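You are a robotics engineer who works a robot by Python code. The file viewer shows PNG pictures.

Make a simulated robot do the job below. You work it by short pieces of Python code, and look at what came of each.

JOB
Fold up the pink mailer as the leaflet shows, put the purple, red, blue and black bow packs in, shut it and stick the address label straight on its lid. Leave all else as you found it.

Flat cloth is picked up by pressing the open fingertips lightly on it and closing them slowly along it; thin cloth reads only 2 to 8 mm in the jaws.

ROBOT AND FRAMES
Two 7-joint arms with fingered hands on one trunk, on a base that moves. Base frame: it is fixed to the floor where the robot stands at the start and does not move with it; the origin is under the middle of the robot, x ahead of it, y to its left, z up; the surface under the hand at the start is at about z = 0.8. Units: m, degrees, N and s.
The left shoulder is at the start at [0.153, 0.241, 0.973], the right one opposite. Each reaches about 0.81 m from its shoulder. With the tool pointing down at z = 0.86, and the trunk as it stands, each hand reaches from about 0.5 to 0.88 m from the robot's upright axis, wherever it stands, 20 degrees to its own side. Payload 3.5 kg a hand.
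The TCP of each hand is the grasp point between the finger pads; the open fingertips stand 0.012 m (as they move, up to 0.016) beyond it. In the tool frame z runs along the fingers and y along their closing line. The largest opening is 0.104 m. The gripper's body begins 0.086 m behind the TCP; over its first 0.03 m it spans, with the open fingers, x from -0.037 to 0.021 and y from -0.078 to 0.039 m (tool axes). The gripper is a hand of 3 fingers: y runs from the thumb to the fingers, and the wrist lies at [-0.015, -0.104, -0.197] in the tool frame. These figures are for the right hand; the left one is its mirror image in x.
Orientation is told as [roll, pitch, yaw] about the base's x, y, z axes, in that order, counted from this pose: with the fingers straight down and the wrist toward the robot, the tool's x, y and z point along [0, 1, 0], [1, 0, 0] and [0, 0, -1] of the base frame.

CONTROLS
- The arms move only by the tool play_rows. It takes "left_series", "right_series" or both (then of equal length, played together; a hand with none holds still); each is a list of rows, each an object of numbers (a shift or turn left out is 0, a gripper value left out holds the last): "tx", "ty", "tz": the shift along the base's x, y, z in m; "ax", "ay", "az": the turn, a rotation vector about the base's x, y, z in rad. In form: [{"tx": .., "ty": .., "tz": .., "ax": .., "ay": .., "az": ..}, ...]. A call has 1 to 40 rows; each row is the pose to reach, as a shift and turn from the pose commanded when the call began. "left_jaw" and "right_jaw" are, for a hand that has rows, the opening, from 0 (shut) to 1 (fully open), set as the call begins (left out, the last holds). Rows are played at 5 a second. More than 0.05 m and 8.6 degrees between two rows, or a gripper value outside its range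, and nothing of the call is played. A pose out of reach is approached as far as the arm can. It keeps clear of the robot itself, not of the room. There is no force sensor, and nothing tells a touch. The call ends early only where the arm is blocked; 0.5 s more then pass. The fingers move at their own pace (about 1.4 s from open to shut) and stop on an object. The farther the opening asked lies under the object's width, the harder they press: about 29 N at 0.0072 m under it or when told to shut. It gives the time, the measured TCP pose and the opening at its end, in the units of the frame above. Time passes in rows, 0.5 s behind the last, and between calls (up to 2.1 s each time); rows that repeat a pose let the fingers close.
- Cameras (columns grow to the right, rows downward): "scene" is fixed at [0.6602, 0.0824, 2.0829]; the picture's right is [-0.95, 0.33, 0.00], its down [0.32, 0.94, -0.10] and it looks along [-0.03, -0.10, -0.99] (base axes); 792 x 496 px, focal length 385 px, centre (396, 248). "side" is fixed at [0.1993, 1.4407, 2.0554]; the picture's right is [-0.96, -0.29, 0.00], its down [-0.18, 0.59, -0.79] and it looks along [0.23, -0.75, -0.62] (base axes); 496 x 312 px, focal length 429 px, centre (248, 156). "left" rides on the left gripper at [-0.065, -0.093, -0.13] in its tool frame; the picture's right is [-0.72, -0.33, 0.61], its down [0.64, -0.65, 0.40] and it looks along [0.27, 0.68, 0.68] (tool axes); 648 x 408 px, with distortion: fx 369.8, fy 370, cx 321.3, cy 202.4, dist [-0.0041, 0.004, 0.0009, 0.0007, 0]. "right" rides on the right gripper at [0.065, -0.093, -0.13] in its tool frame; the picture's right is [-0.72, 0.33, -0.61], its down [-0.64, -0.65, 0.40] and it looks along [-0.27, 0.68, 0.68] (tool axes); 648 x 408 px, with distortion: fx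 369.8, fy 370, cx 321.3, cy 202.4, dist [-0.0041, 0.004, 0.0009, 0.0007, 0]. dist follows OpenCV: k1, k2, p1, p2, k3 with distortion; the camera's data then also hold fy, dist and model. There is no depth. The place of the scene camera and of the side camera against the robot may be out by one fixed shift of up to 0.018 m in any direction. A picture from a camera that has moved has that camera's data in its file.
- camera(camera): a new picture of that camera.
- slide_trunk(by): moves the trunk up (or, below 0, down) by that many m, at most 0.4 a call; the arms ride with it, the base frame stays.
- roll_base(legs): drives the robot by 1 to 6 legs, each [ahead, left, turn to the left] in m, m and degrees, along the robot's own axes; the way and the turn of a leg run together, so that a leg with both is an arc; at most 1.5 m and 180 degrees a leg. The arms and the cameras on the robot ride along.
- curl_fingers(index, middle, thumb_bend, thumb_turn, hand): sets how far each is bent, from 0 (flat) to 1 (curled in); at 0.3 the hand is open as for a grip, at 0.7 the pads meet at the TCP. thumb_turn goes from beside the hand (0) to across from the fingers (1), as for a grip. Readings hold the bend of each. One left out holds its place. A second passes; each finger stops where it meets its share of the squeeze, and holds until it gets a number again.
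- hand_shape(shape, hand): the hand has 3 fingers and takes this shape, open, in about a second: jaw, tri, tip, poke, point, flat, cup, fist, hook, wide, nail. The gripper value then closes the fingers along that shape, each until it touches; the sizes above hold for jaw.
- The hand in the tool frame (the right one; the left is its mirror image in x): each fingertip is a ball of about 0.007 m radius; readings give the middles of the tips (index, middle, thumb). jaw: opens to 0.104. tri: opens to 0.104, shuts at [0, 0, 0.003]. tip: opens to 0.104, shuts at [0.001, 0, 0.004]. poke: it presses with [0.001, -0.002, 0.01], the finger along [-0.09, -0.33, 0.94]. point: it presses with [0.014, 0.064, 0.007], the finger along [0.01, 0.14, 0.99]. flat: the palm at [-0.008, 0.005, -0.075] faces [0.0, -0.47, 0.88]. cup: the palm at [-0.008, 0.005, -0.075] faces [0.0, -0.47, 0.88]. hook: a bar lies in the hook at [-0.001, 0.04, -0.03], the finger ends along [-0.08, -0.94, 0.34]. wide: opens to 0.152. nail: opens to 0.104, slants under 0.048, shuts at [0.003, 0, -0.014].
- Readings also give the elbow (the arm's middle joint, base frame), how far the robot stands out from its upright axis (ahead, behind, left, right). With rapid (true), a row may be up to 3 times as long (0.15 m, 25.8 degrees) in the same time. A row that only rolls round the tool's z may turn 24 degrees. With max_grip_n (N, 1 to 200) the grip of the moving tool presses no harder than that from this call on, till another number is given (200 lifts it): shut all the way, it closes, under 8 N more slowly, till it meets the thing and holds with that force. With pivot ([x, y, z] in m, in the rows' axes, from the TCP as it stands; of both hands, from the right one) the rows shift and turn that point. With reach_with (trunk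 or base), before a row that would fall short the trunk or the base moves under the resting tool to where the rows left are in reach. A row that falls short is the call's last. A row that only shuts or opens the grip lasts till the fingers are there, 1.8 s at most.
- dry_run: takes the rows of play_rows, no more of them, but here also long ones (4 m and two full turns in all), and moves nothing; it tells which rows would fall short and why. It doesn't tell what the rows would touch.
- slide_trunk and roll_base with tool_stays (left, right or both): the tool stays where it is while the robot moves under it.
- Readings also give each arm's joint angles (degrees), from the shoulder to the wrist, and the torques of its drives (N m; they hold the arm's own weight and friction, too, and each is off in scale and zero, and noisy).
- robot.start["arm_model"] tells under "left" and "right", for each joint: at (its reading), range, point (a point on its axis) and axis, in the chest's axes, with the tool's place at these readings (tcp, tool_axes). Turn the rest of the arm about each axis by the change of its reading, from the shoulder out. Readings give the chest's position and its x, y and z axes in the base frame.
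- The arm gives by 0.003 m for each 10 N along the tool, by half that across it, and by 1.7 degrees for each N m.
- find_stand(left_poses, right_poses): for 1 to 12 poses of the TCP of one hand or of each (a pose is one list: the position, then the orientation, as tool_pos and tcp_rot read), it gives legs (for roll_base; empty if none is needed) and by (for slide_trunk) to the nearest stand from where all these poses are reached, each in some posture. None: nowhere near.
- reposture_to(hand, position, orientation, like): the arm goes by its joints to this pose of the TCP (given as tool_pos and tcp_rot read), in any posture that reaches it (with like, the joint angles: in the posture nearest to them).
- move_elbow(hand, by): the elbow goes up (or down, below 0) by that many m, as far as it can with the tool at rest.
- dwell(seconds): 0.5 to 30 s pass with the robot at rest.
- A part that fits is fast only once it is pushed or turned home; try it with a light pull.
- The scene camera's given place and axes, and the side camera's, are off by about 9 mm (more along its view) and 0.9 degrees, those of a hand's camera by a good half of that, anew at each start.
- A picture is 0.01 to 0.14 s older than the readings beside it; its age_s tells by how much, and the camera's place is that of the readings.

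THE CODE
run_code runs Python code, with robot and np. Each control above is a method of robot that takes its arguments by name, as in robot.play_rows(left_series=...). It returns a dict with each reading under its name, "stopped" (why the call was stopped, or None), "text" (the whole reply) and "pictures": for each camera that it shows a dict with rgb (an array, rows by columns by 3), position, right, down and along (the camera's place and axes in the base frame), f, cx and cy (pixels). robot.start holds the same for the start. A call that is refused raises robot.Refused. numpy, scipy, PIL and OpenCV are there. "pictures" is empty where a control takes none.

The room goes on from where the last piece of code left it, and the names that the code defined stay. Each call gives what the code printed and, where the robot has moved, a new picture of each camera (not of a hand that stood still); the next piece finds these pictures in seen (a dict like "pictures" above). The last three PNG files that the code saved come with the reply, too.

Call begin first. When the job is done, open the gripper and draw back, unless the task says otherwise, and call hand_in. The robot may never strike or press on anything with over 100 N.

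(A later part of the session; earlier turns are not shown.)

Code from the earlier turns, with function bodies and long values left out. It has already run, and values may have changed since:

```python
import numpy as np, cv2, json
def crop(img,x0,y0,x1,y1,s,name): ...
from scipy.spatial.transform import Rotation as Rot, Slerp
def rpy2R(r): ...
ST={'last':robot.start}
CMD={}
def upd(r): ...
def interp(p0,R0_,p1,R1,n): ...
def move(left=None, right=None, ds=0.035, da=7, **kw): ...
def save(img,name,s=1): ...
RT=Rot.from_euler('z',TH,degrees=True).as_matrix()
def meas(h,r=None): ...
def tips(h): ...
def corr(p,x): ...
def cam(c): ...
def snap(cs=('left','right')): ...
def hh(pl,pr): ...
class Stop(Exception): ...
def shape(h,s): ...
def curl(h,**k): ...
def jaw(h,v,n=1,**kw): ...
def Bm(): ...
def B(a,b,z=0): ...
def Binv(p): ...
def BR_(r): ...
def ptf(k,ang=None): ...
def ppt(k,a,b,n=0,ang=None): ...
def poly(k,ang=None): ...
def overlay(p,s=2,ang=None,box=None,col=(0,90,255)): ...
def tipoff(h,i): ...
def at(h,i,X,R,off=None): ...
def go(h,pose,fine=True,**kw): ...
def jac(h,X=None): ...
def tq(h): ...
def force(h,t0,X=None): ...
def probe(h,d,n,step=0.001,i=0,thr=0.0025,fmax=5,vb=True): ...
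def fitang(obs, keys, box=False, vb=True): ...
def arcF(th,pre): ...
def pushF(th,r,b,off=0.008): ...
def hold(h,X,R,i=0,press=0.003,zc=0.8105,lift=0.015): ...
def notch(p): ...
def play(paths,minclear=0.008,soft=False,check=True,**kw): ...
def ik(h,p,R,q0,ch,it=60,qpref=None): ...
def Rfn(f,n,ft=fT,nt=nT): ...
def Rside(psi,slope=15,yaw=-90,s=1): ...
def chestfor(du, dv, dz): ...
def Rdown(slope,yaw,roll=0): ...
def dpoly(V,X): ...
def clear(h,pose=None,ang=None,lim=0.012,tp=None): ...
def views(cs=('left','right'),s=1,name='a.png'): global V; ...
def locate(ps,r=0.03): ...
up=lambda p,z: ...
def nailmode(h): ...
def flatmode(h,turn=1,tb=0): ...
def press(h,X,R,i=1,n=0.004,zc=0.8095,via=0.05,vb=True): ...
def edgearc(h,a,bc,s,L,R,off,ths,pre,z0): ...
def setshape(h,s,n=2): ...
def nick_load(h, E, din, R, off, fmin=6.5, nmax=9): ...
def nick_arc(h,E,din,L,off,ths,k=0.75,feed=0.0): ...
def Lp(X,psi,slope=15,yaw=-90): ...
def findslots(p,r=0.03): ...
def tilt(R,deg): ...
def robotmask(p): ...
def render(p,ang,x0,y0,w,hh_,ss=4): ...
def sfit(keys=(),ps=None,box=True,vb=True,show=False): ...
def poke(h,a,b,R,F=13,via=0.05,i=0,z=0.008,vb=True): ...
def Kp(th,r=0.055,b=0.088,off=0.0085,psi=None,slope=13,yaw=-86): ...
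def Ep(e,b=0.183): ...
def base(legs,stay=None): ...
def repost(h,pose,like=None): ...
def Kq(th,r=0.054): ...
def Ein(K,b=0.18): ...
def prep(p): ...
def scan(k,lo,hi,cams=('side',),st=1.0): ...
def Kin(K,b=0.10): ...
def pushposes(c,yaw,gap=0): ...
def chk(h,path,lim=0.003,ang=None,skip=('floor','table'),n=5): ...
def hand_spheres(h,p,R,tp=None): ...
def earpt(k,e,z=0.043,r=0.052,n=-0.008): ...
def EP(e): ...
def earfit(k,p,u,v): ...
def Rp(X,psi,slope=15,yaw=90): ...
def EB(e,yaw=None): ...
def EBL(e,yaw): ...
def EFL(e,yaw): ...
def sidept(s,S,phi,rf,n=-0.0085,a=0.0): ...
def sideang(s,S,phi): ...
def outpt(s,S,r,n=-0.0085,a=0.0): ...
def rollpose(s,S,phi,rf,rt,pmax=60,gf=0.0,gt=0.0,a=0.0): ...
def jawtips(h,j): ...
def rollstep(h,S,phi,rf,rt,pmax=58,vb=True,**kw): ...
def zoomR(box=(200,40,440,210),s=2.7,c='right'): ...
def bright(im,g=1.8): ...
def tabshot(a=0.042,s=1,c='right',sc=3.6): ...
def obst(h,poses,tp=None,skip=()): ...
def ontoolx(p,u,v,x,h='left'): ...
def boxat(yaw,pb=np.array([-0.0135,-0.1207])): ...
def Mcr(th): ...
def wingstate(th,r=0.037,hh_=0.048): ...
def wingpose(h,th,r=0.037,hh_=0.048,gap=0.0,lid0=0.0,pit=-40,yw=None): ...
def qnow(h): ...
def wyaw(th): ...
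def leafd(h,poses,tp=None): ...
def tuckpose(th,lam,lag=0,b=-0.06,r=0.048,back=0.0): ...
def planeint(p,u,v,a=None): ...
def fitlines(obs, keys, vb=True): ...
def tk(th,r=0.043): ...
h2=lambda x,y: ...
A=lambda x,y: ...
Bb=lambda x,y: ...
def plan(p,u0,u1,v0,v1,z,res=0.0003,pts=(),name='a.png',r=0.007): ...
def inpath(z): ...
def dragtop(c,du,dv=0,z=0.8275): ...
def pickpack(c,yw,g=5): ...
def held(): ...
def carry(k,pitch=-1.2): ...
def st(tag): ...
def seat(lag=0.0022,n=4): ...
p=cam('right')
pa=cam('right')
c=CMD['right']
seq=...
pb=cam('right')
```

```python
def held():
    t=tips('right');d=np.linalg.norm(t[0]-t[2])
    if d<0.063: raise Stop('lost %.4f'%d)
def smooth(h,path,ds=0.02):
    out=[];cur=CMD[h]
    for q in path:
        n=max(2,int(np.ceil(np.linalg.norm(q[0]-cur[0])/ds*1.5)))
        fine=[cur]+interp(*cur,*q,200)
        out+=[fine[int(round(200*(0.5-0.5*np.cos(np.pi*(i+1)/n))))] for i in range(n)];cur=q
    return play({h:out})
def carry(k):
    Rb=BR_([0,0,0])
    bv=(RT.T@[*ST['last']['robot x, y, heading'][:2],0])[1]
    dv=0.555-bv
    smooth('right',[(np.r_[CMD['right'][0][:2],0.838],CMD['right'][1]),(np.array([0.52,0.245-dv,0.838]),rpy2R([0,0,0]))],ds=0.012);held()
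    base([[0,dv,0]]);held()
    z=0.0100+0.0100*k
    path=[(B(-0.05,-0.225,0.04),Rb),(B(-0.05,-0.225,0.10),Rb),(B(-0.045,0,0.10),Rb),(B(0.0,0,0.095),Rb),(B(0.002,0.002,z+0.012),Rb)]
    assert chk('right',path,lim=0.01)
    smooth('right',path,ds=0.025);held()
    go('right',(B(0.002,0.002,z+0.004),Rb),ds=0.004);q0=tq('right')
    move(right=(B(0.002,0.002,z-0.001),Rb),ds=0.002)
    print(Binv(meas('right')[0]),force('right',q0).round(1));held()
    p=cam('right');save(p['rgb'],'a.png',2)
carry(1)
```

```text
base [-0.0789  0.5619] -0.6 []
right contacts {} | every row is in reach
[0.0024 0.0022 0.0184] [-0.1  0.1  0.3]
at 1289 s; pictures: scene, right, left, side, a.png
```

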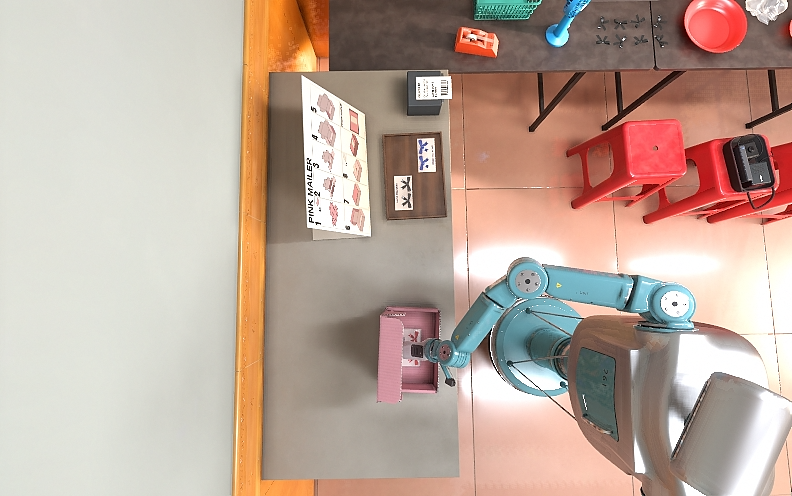

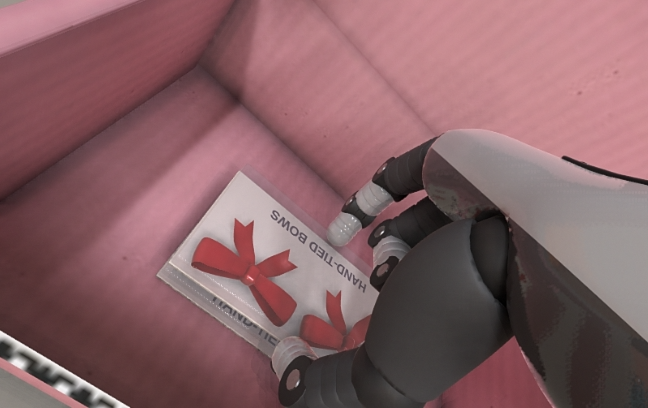

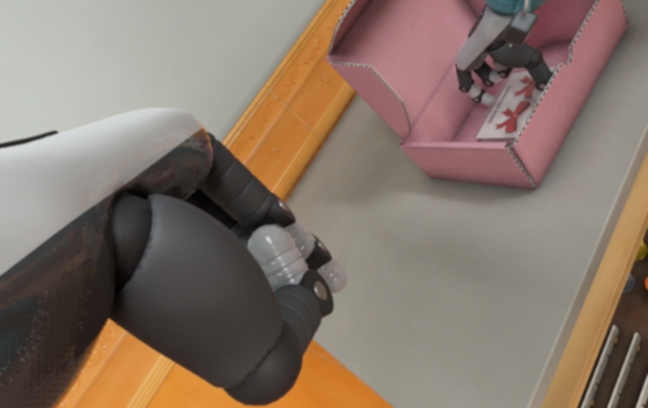

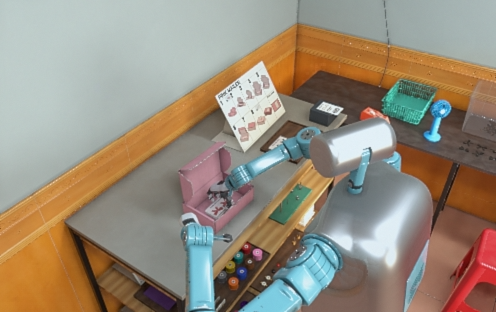

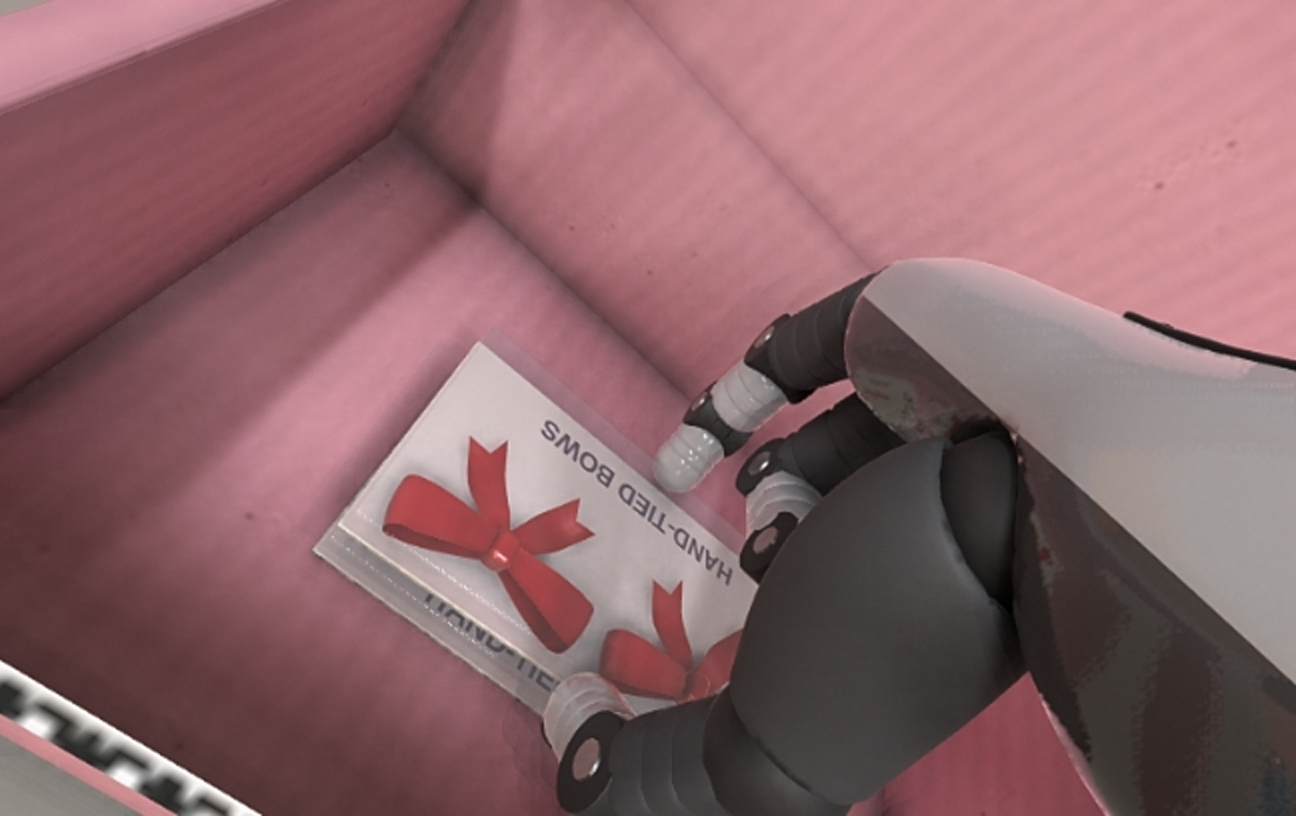

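```python
def release(da=0.0):
    move(right=(CMD['right'][0]+[da,0,0.0005],None),ds=0.002)
    probe('right',[0,0,-1],6,step=0.001,thr=0.0018,fmax=2.5)
    print('at',Binv(meas('right')[0]))
    jaw('right',0.70,n=7);st('open')
    Rb=BR_([0,0,0])
    move(right=(B(0,0.002,0.10),Rb),ds=0.012)
    p=cam('right');save(p['rgb'],'b.png',2)
    move(right=[(B(-0.06,0,0.11),Rb),(B(-0.06,-0.215,0.11),Rb)])
release(-0.004)
views()
```

```text
0 tip [0.5892 0.4772 0.8204] lag 0.0009 F [-0.2 -0.3  0.3]
1 tip [0.5874 0.4758 0.8215] lag 0.0030 F [-0.9 -0.9  1.6]
at [-0.0023  0.0009  0.0191]
open [[0.5953, 0.4751, 0.8158], [0.5084, 0.4765, 0.8175]] d 0.0869 gap 0.0753 tcp 0.8202 cmd 0.8190 [[0.0005, 0.0428, 0.0045], [-0.0001, -0.0441, 0.0025]]
at 1297 s; pictures: scene, right, side, b.png, a.png
```

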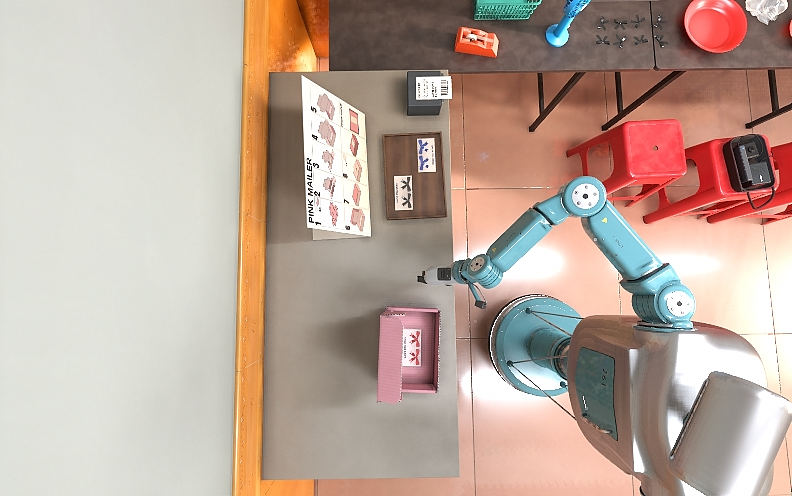

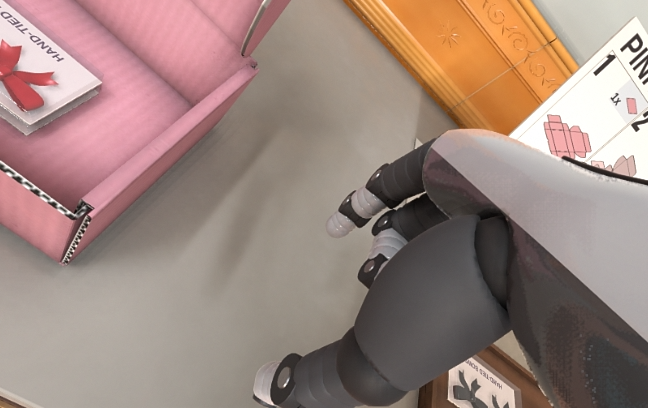

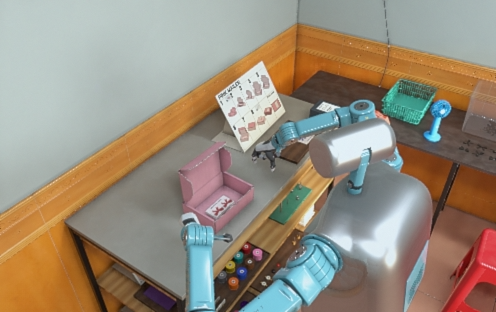

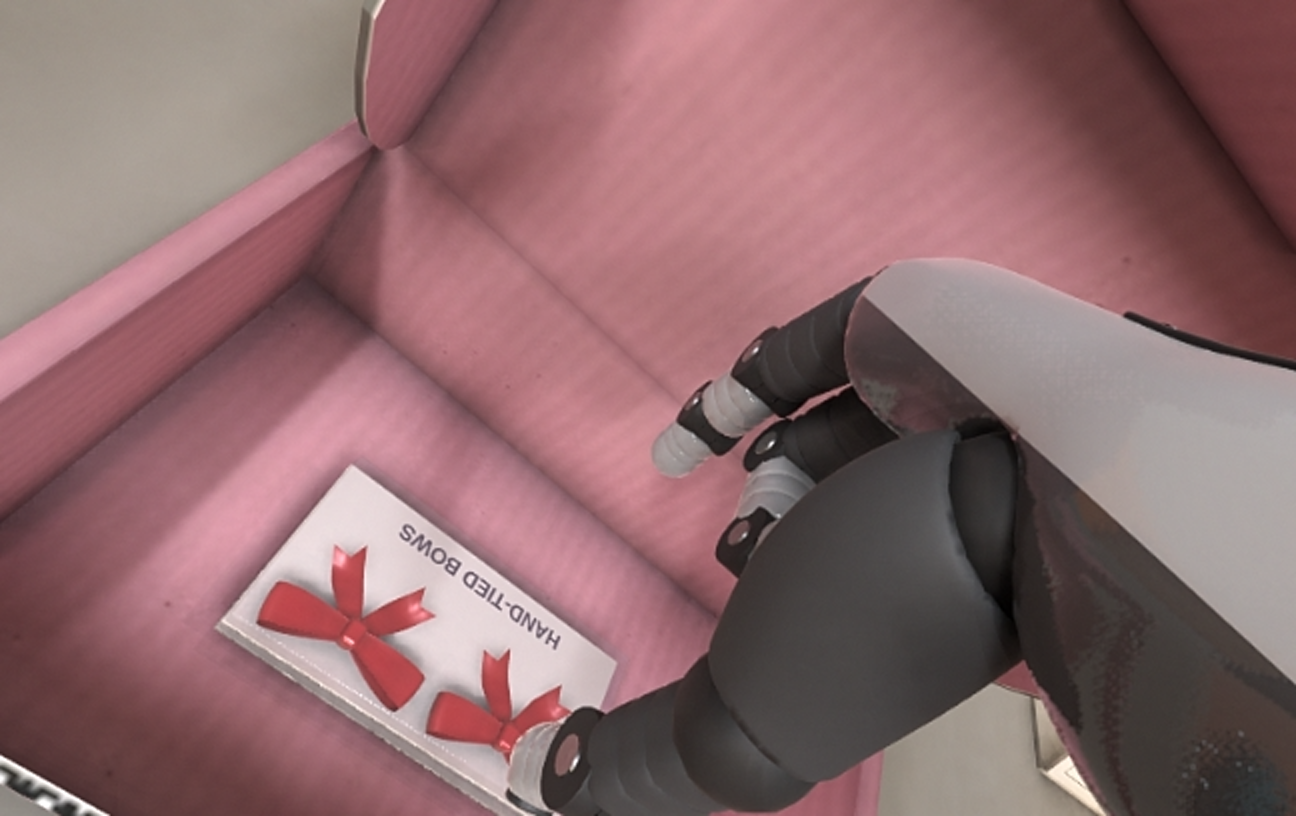

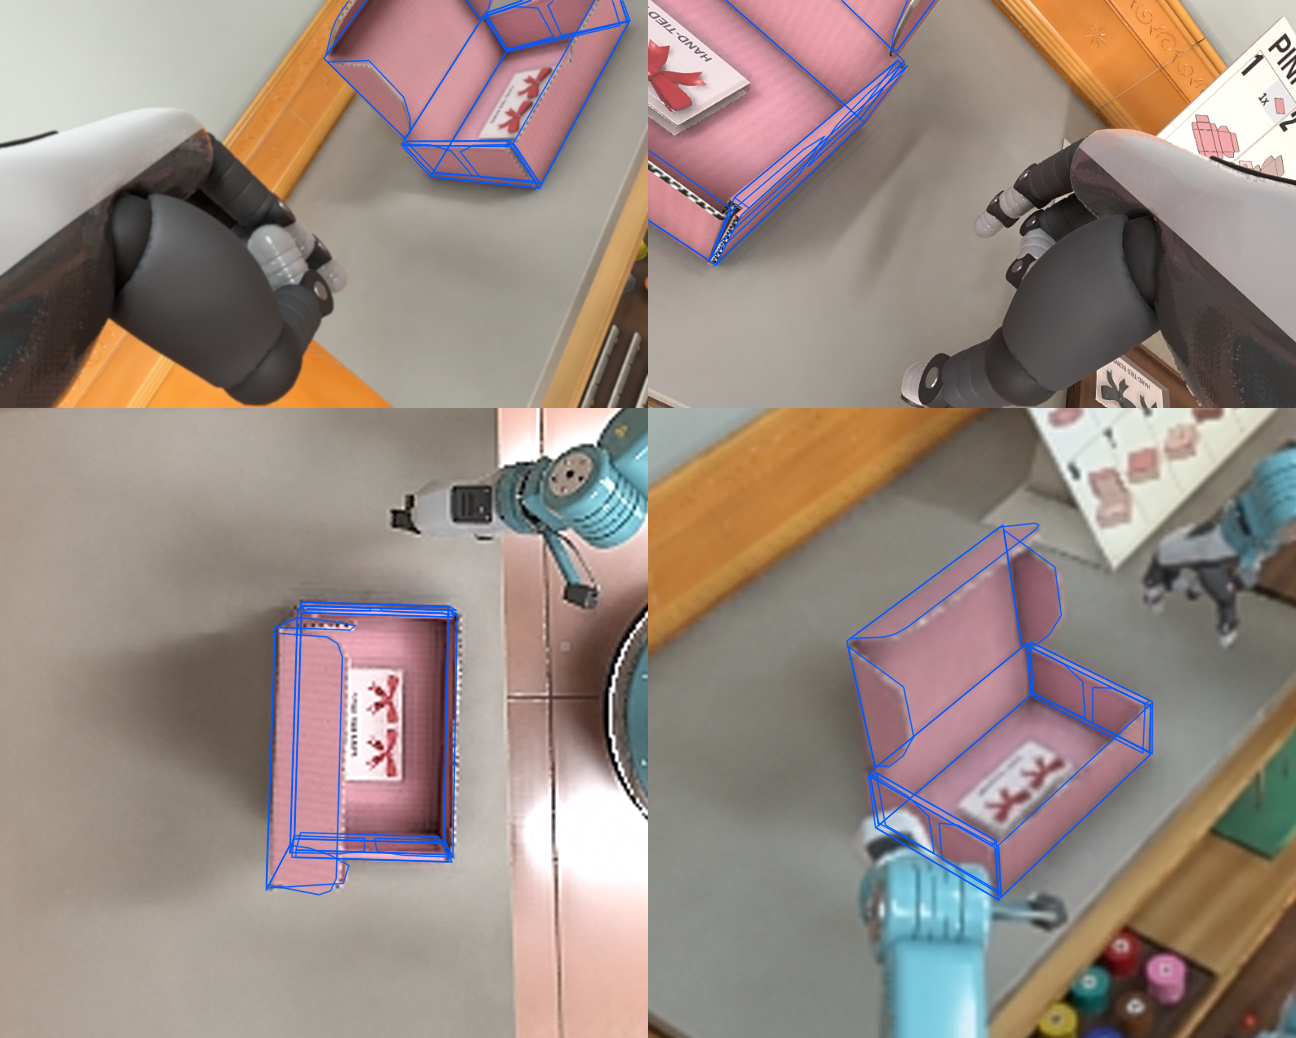

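```python
base([[0,-0.39,0]])
Rn=rpy2R([0,0,2.3])
go('right',(np.array([0.502,-0.157,0.845]),Rn),right_jaw=0.64);jaw('right',0.64,n=4)
print(ST['last']['right_fingertips'],ST['last']['right_finger_gap'])
p=cam('right');plan(p,0.42,0.62,-0.25,-0.05,0.8078,res=0.0003,pts=tips('right')[[0,2]]);print(tips('right'))
```

```text
base [-0.0818  0.1734] -0.3 []
[[0.0002, 0.0328, 0.001], [-0.0088, -0.0017, -0.0589], [-0.0003, -0.0345, 0.0016]] 0.0697
[[ 0.5343 -0.1553  0.8445]
 [ 0.5001 -0.1656  0.9044]
 [ 0.467  -0.1583  0.8439]]
at 1302 s; pictures: scene, right, left, side, a.png
```

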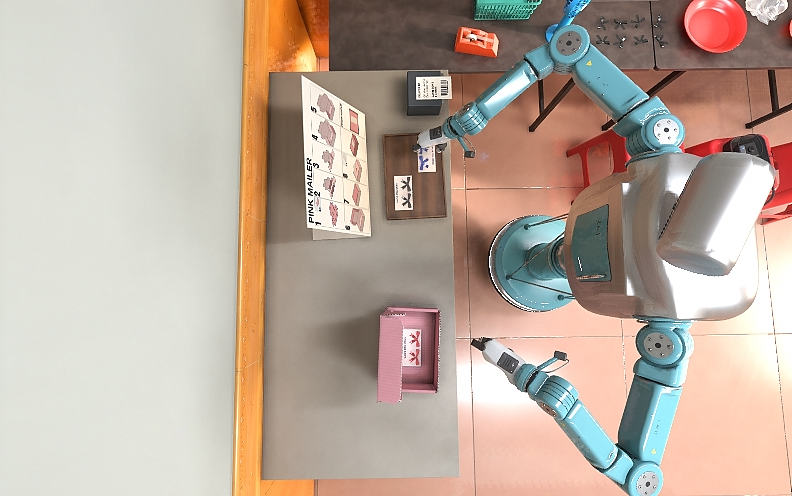

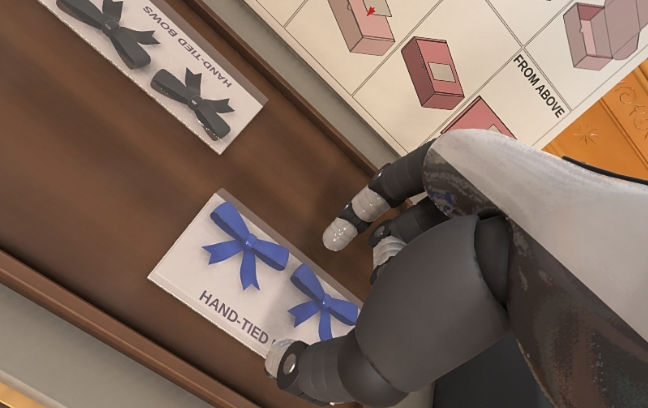

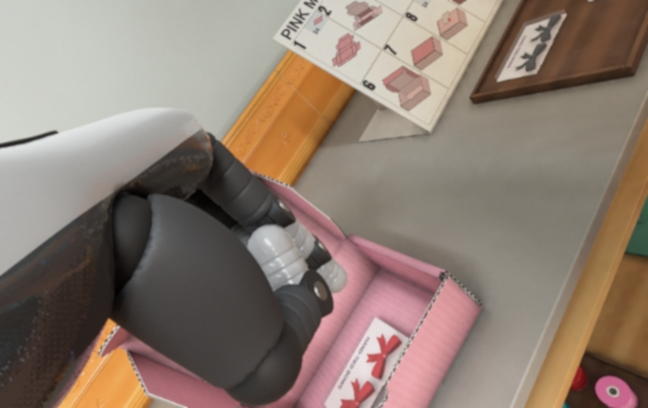

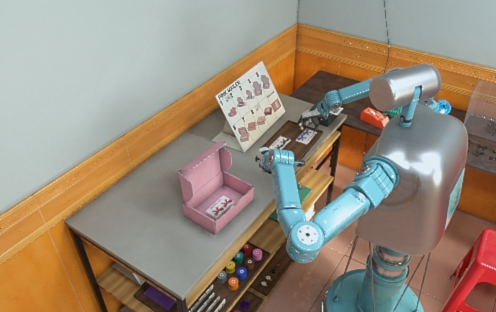

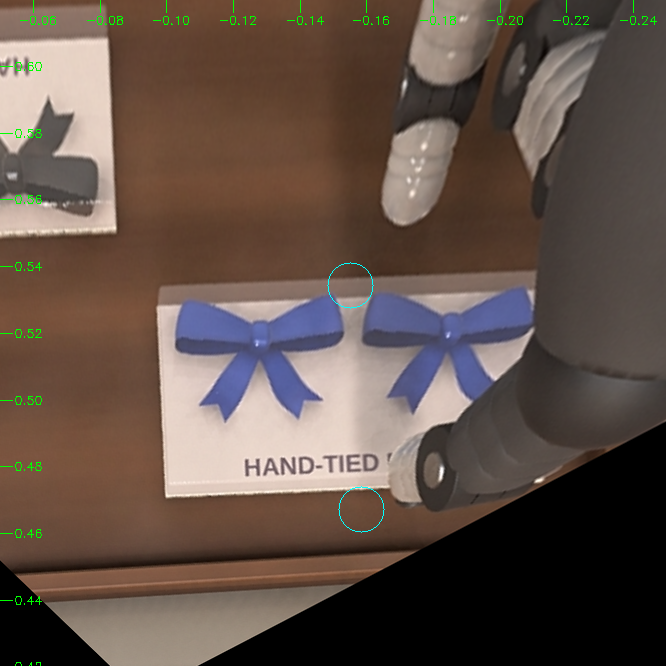

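```python
def nailprep():
    jaw('right',0.9,n=4,max_grip_n=200)
    shape('right','nail');jaw('right',0.55,n=8);jaw('right',0.64,n=5)
    print(ST['last']['right_fingertips'],ST['last']['right_finger_gap'])
nailprep()
p=cam('right');plan(p,0.42,0.62,-0.25,-0.05,0.8078,res=0.0003,pts=tips('right')[[0,2]]);print(tips('right'))
```

```text
[[-0.0001, 0.0391, 0.0003], [-0.0091, -0.0035, -0.0474], [0.001, -0.041, -0.0013]] 0.0656
[[ 0.5406 -0.1553  0.8452]
 [ 0.4984 -0.1659  0.8929]
 [ 0.4605 -0.1573  0.8468]]
at 1309 s; pictures: scene, right, side, a.png
```

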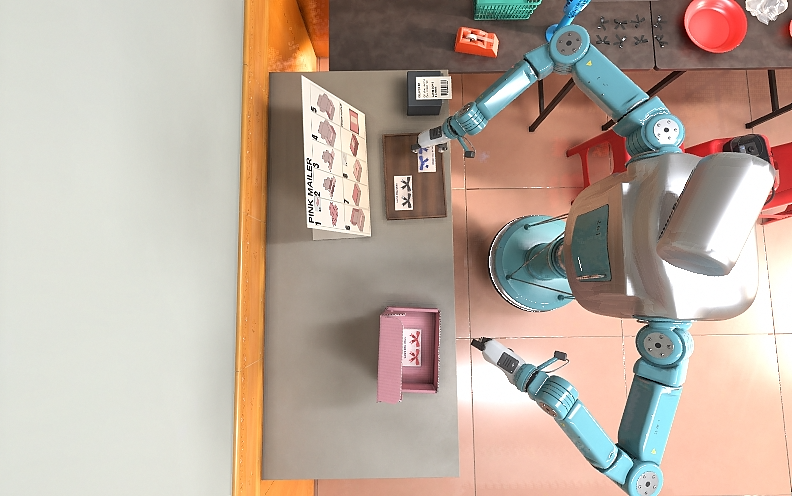

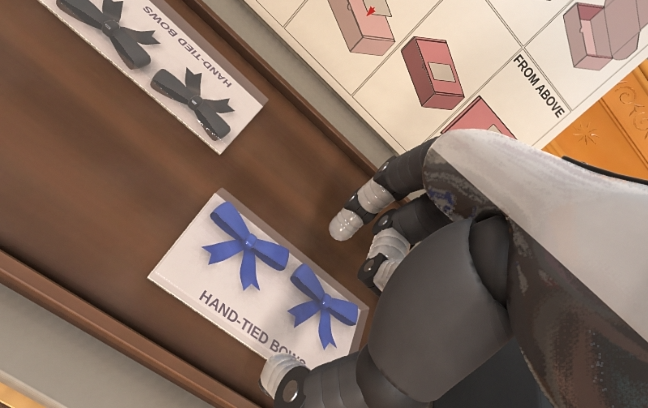

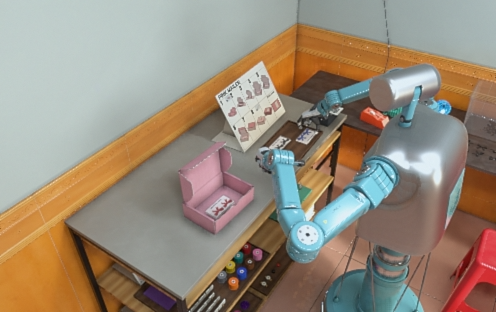

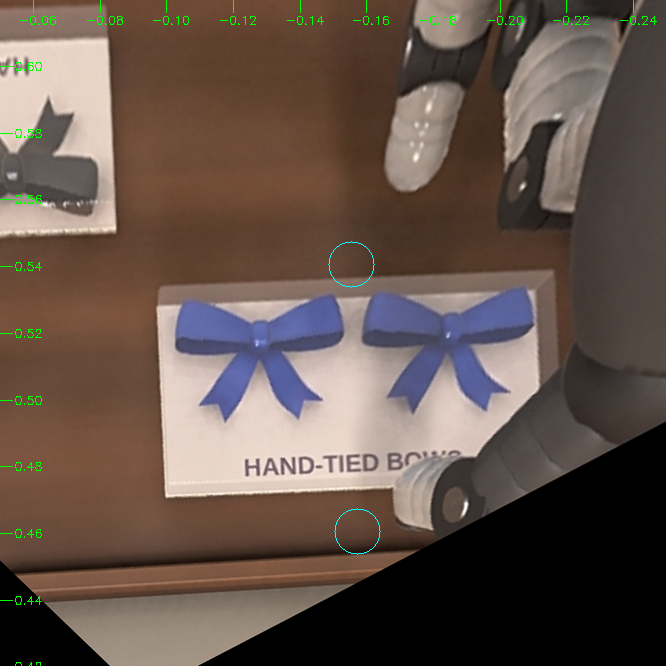

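```python
def nailpick(c,yw):
    R=rpy2R([0,0,yw])
    go('right',(np.r_[c,0.8195],R),ds=0.005);q0=tq('right')
    move(right=(np.r_[c,0.8137],R),ds=0.002);st('down');print(force('right',q0).round(1))
    if tips('right')[[0,2],2].max()>0.8195: raise Stop('tips high')
    for j in (0.60,0.565):
        jaw('right',j,n=2,max_grip_n=6);seat();st(j)
    jaw('right',0.0,n=4,max_grip_n=6);seat();st('shut')
    move(right=(np.r_[CMD['right'][0][:2],0.820],None),ds=0.002);st('lift')
    pa=cam('right');c=CMD['right']
    seq=[(c[0]+np.array([du,dv,dz]),Rot.from_euler('z',y,degrees=True).as_matrix()@c[1]) for du,dv,dz,y in [(0,0.015,0.002,2),(-0.005,0.002,0,-2),(0,0.015,0.004,2),(0,0.0,0,0)]*3]
    play({'right':seq});st('shake')
    pb=cam('right');save(np.hstack([pa['rgb'][130:,130:420],pb['rgb'][130:,130:420]]),'b.png',2)
go('right',(np.array([0.505,-0.157,0.83]),Rn),ds=0.008)
move(right=(np.array([0.505,-0.157,0.8195]),Rn),ds=0.003);st('low')
move(right=(np.array([0.517,-0.157,0.8185]),Rn),ds=0.003);st('pushed')
move(right=(np.array([0.514,-0.157,0.8195]),Rn),ds=0.003)
p=cam('right');plan(p,0.42,0.62,-0.25,-0.05,0.8078,res=0.0003,pts=tips('right')[[0,2]]);
```

```text
low [[0.544, -0.1553, 0.8202], [0.4639, -0.1573, 0.8218]] d 0.0801 gap 0.0656 tcp 0.8205 cmd 0.8195 [[-0.0001, 0.0391, 0.0003], [0.001, -0.041, -0.0013]]
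pushed [[0.5554, -0.1549, 0.8186], [0.4753, -0.1569, 0.8202]] d 0.0801 gap 0.0656 tcp 0.8189 cmd 0.8185 [[-0.0001, 0.0391, 0.0003], [0.001, -0.041, -0.0013]]
at 1313 s; pictures: scene, right, side, a.png
```

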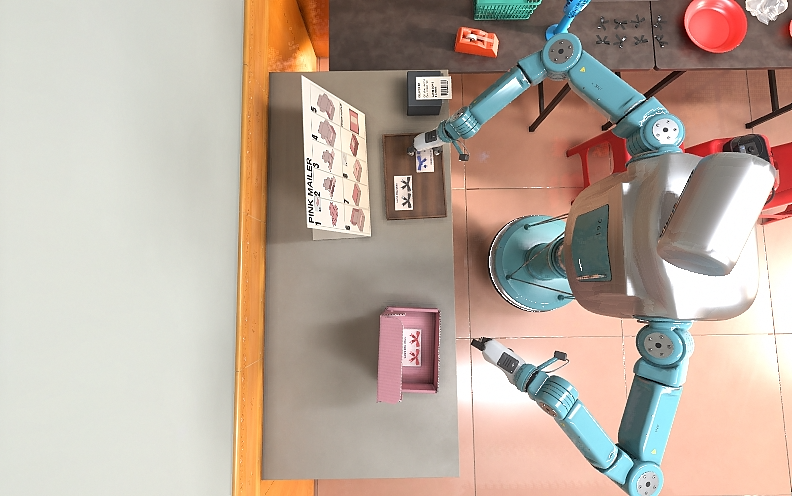

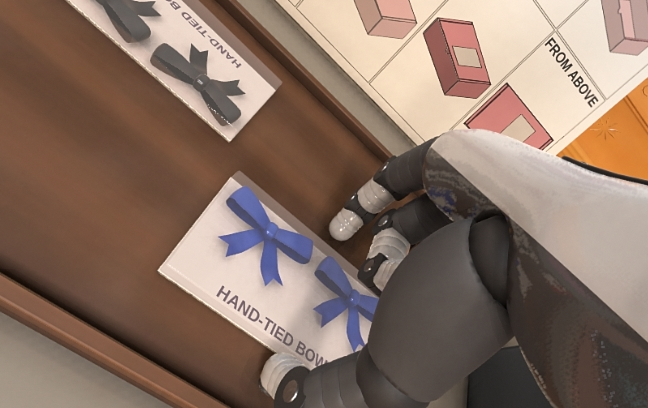

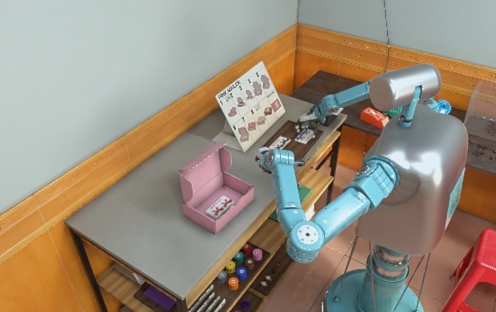

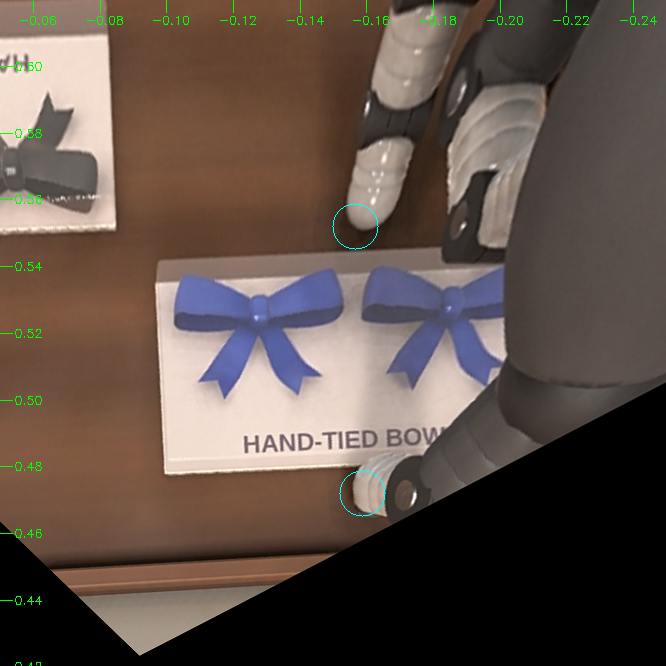

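```python
nailpick([0.511,-0.155],2.5)
```

```text
down [[0.5513, -0.1524, 0.8154], [0.4699, -0.1554, 0.8168]] d 0.0814 gap 0.0659 tcp 0.8158 cmd 0.8137 [[-0.0001, 0.0391, 0.0003], [0.0004, -0.0423, -0.0009]]
[-1.5  1.   4.9]
0.6 [[0.5493, -0.1534, 0.817], [0.4715, -0.1568, 0.8192]] d 0.0779 gap 0.0619 tcp 0.8136 cmd 0.8110 [[0.0004, 0.0374, -0.0033], [0.0002, -0.0405, -0.0057]]
0.565 [[0.5469, -0.1539, 0.8167], [0.4779, -0.1569, 0.8175]] d 0.0691 gap 0.0593 tcp 0.8118 cmd 0.8095 [[-0.0001, 0.0339, -0.0048], [-0.0001, -0.0352, -0.0058]]
shut [[0.546, -0.1534, 0.8164], [0.4776, -0.1566, 0.8177]] d 0.0685 gap 0.0577 tcp 0.8096 cmd 0.8073 [[0.0003, 0.0337, -0.0067], [0.0001, -0.0348, -0.0082]]
lift [[0.5468, -0.1532, 0.8267], [0.4791, -0.1544, 0.8274]] d 0.0677 gap 0.058 tcp 0.8200 cmd 0.8200 [[0.0003, 0.0337, -0.0067], [0.002, -0.034, -0.0074]]
shake [[0.5456, -0.155, 0.8259], [0.4772, -0.1588, 0.8277]] d 0.0685 gap 0.0573 tcp 0.8191 cmd 0.8200 [[0.0003, 0.0337, -0.0067], [-0.0004, -0.0348, -0.0087]]
at 1324 s; pictures: scene, right, side, b.png
```

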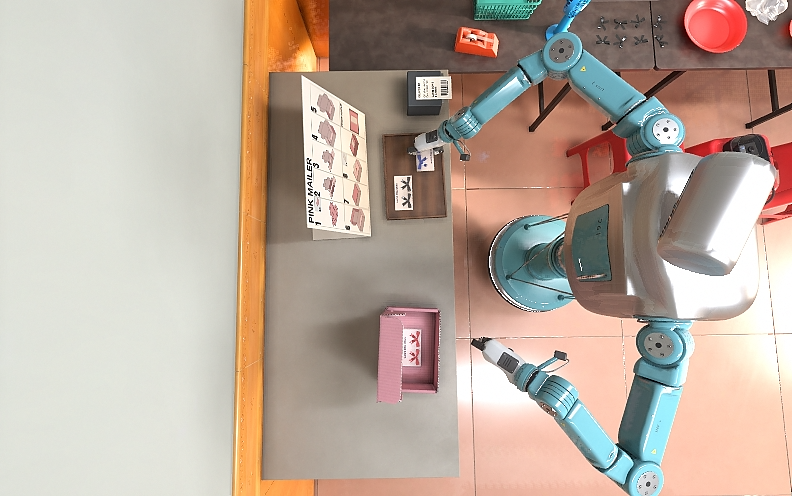

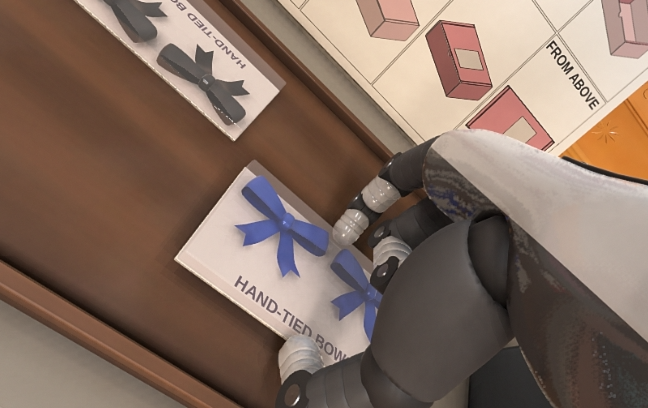

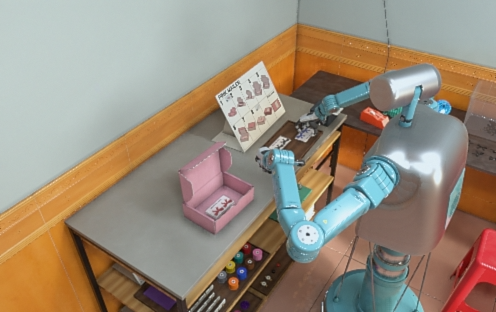

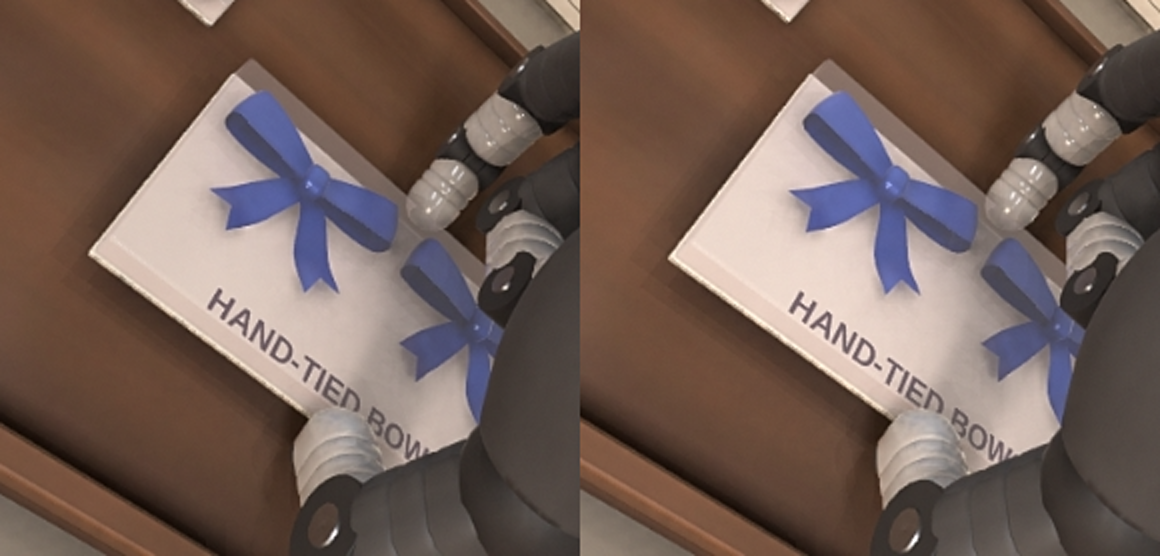

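```python
pa=cam('right');c=CMD['right']
seq=[(c[0]+np.array([du,dv,dz]),Rot.from_euler('z',y,degrees=True).as_matrix()@c[1]) for du,dv,dz,y in [(0,0.015,0.002,2),(-0.005,0.002,0,-2),(0,0.015,0.004,2),(0,0.0,0,0)]*4]
play({'right':seq});upd(robot.dwell(seconds=4));st('shake')
pb=cam('right');save(np.hstack([pa['rgb'][130:,130:420],pb['rgb'][130:,130:420]]),'b.png',2)
```

```text
shake [[0.5461, -0.1533, 0.8256], [0.478, -0.1559, 0.8266]] d 0.0682 gap 0.0576 tcp 0.8189 cmd 0.8200 [[0.0003, 0.0337, -0.0067], [0.0009, -0.0345, -0.0077]]
at 1332 s; pictures: scene, side, b.png
```

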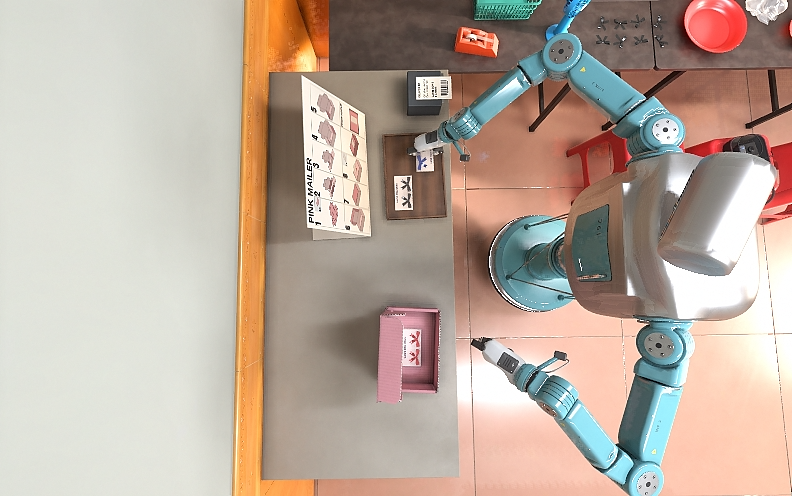

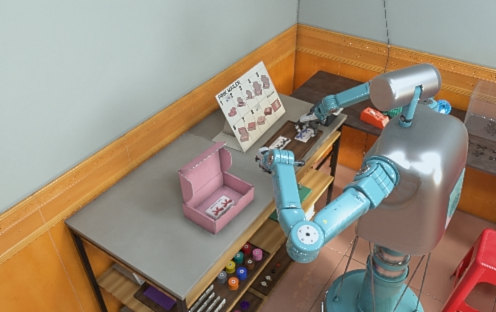

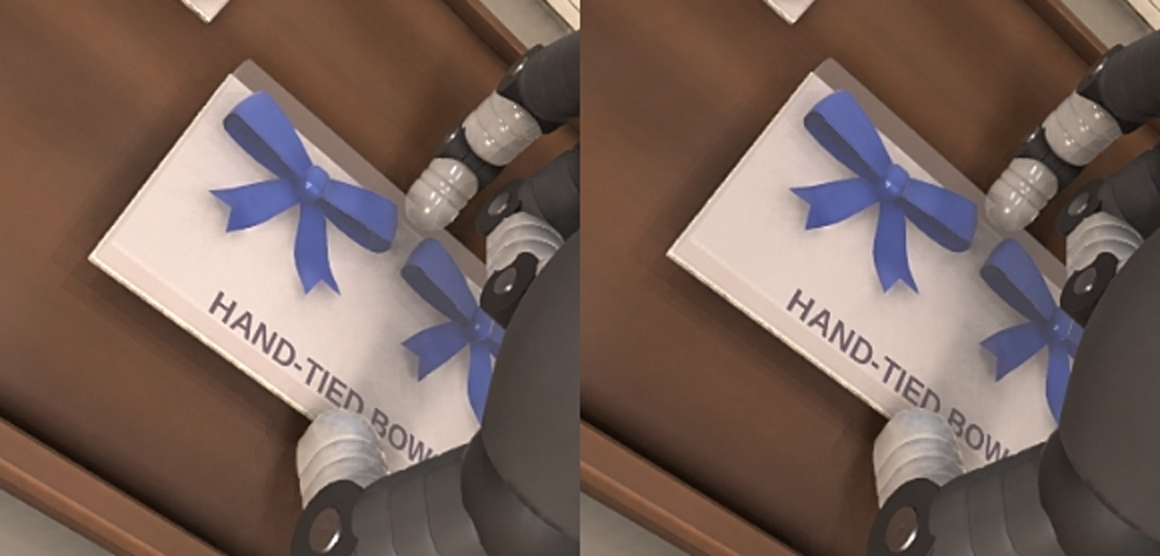

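```python
def carry(z):
    Rb=BR_([0,0,0])
    bv=(RT.T@[*ST['last']['robot x, y, heading'][:2],0])[1]
    dv=0.555-bv
    smooth('right',[(np.r_[CMD['right'][0][:2],0.835],CMD['right'][1]),(np.array([0.52,0.245-dv,0.835]),rpy2R([0,0,0]))],ds=0.012);held()
    base([[0,dv,0]]);held()
    path=[(B(-0.05,-0.225,0.04),Rb),(B(-0.05,-0.225,0.097),Rb),(B(-0.045,0,0.097),Rb),(B(0.0,0,0.092),Rb),(B(-0.001,0.001,z+0.012),Rb)]
    assert chk('right',path,lim=0.01)
    smooth('right',path,ds=0.025);held()
    go('right',(B(-0.001,0.001,z+0.003),Rb),ds=0.004);held()
    p=cam('right');save(p['rgb'],'a.png',2)
carry(0.023)
```

```text
base [-0.0793  0.5467] -0.7 []
right contacts {} | every row is in reach
at 1344 s; pictures: scene, right, left, side, a.png
```

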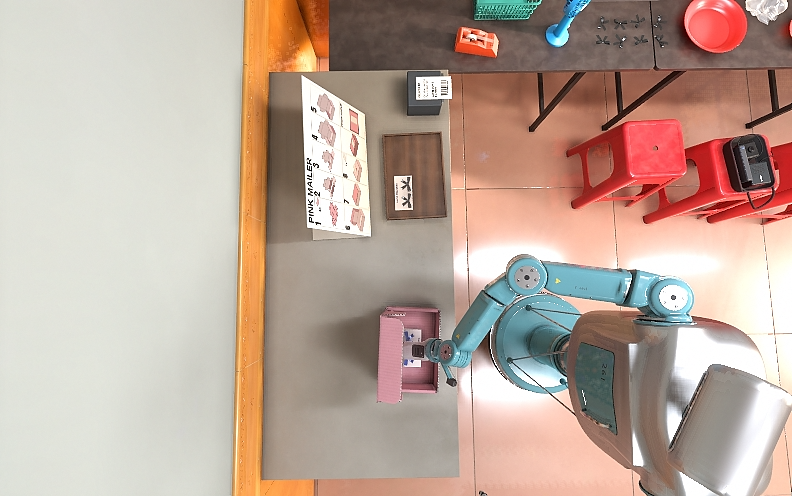

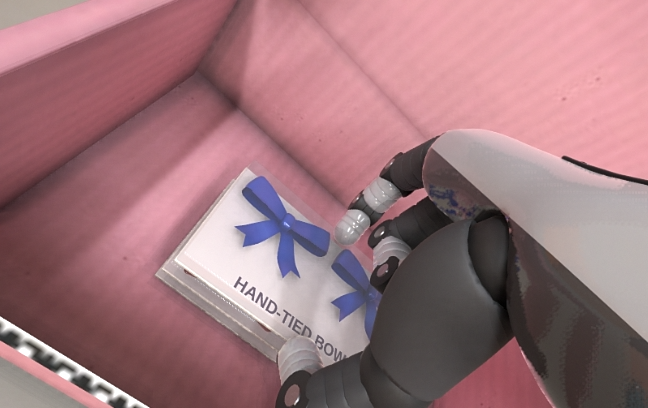

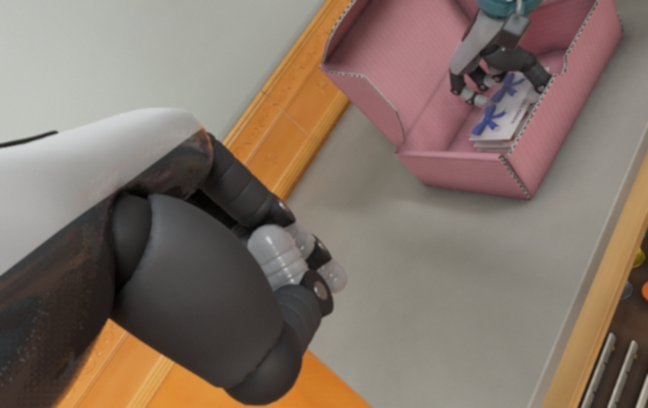

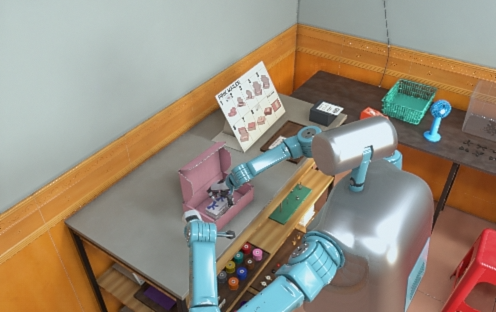

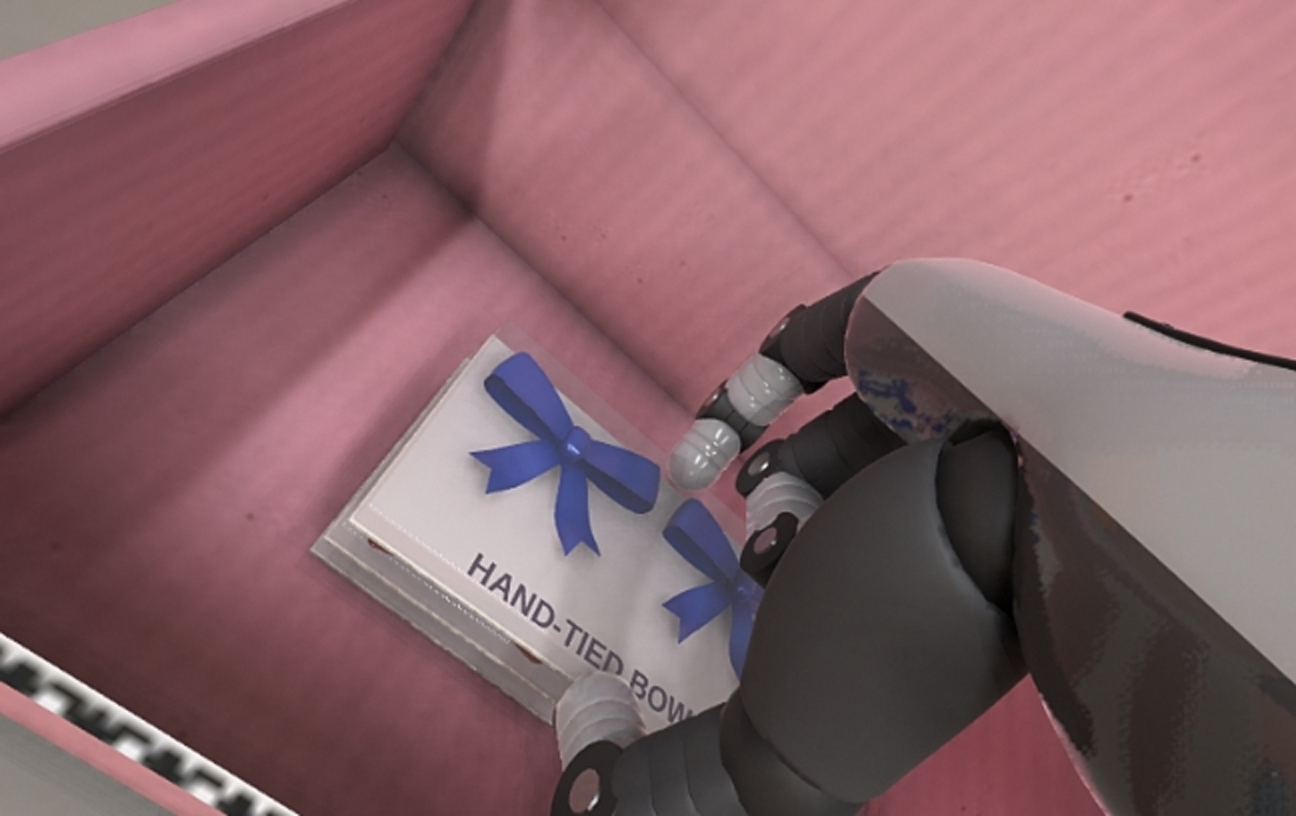

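```python
def release(da=0.0):
    move(right=(CMD['right'][0]+[da,0,0.0],None),ds=0.002)
    probe('right',[0,0,-1],7,step=0.001,thr=0.0022,fmax=2.5)
    print('at',Binv(meas('right')[0]))
    c=CMD['right']
    play({'right':[up(c,z) for z in (0.001,0.002,0.003,0.005,0.007,0.008,0.008,0.008)]},right_jaw=0.68);st('open')
    Rb=BR_([0,0,0])
    move(right=(B(0,0.002,0.10),Rb),ds=0.012)
    p=cam('right');save(p['rgb'],'b.png',2)
    move(right=[(B(-0.06,0,0.11),Rb),(B(-0.06,-0.215,0.11),Rb)])
release(-0.001)
base([[0,-0.30,0]])
Rn=rpy2R([0,0,2.0])
go('right',(np.array([0.579,-0.026,0.845]),Rn));nailprep()
p=cam('right');plan(p,0.48,0.68,-0.12,0.08,0.8078,res=0.0003,pts=tips('right')[[0,2]]);print(tips('right'))
```

```text
0 tip [0.5844 0.476  0.8328] lag -0.0007 F [-1.9 -0.9  2.1]
1 tip [0.5864 0.4765 0.8314] lag -0.0011 F [-0.7 -0.7  1.3]
2 tip [0.5861 0.4763 0.8315] lag -0.0000 F [-1.1 -0.8  2. ]
3 tip [0.5862 0.4763 0.8312] lag 0.0007 F [-2.4 -1.1  3.7]
at [-0.001   0.0011  0.0227]
open [[0.5971, 0.4743, 0.8266], [0.5113, 0.476, 0.8284]] d 0.0858 gap 0.071 tcp 0.8303 cmd 0.8315 [[-0.0004, 0.0424, 0.0038], [-0.0002, -0.0434, 0.0018]]
base [-0.0854  0.2559] -0.8 []
[[-0.0005, 0.0398, 0.0001], [-0.0089, -0.0036, -0.0471], [-0.0004, -0.0405, -0.0011]] 0.0659
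[[ 0.6193 -0.0245  0.8457]
 [ 0.5763 -0.0343  0.893 ]
 [ 0.539  -0.027   0.8471]]
at 1363 s; pictures: scene, right, left, side, b.png, a.png
```

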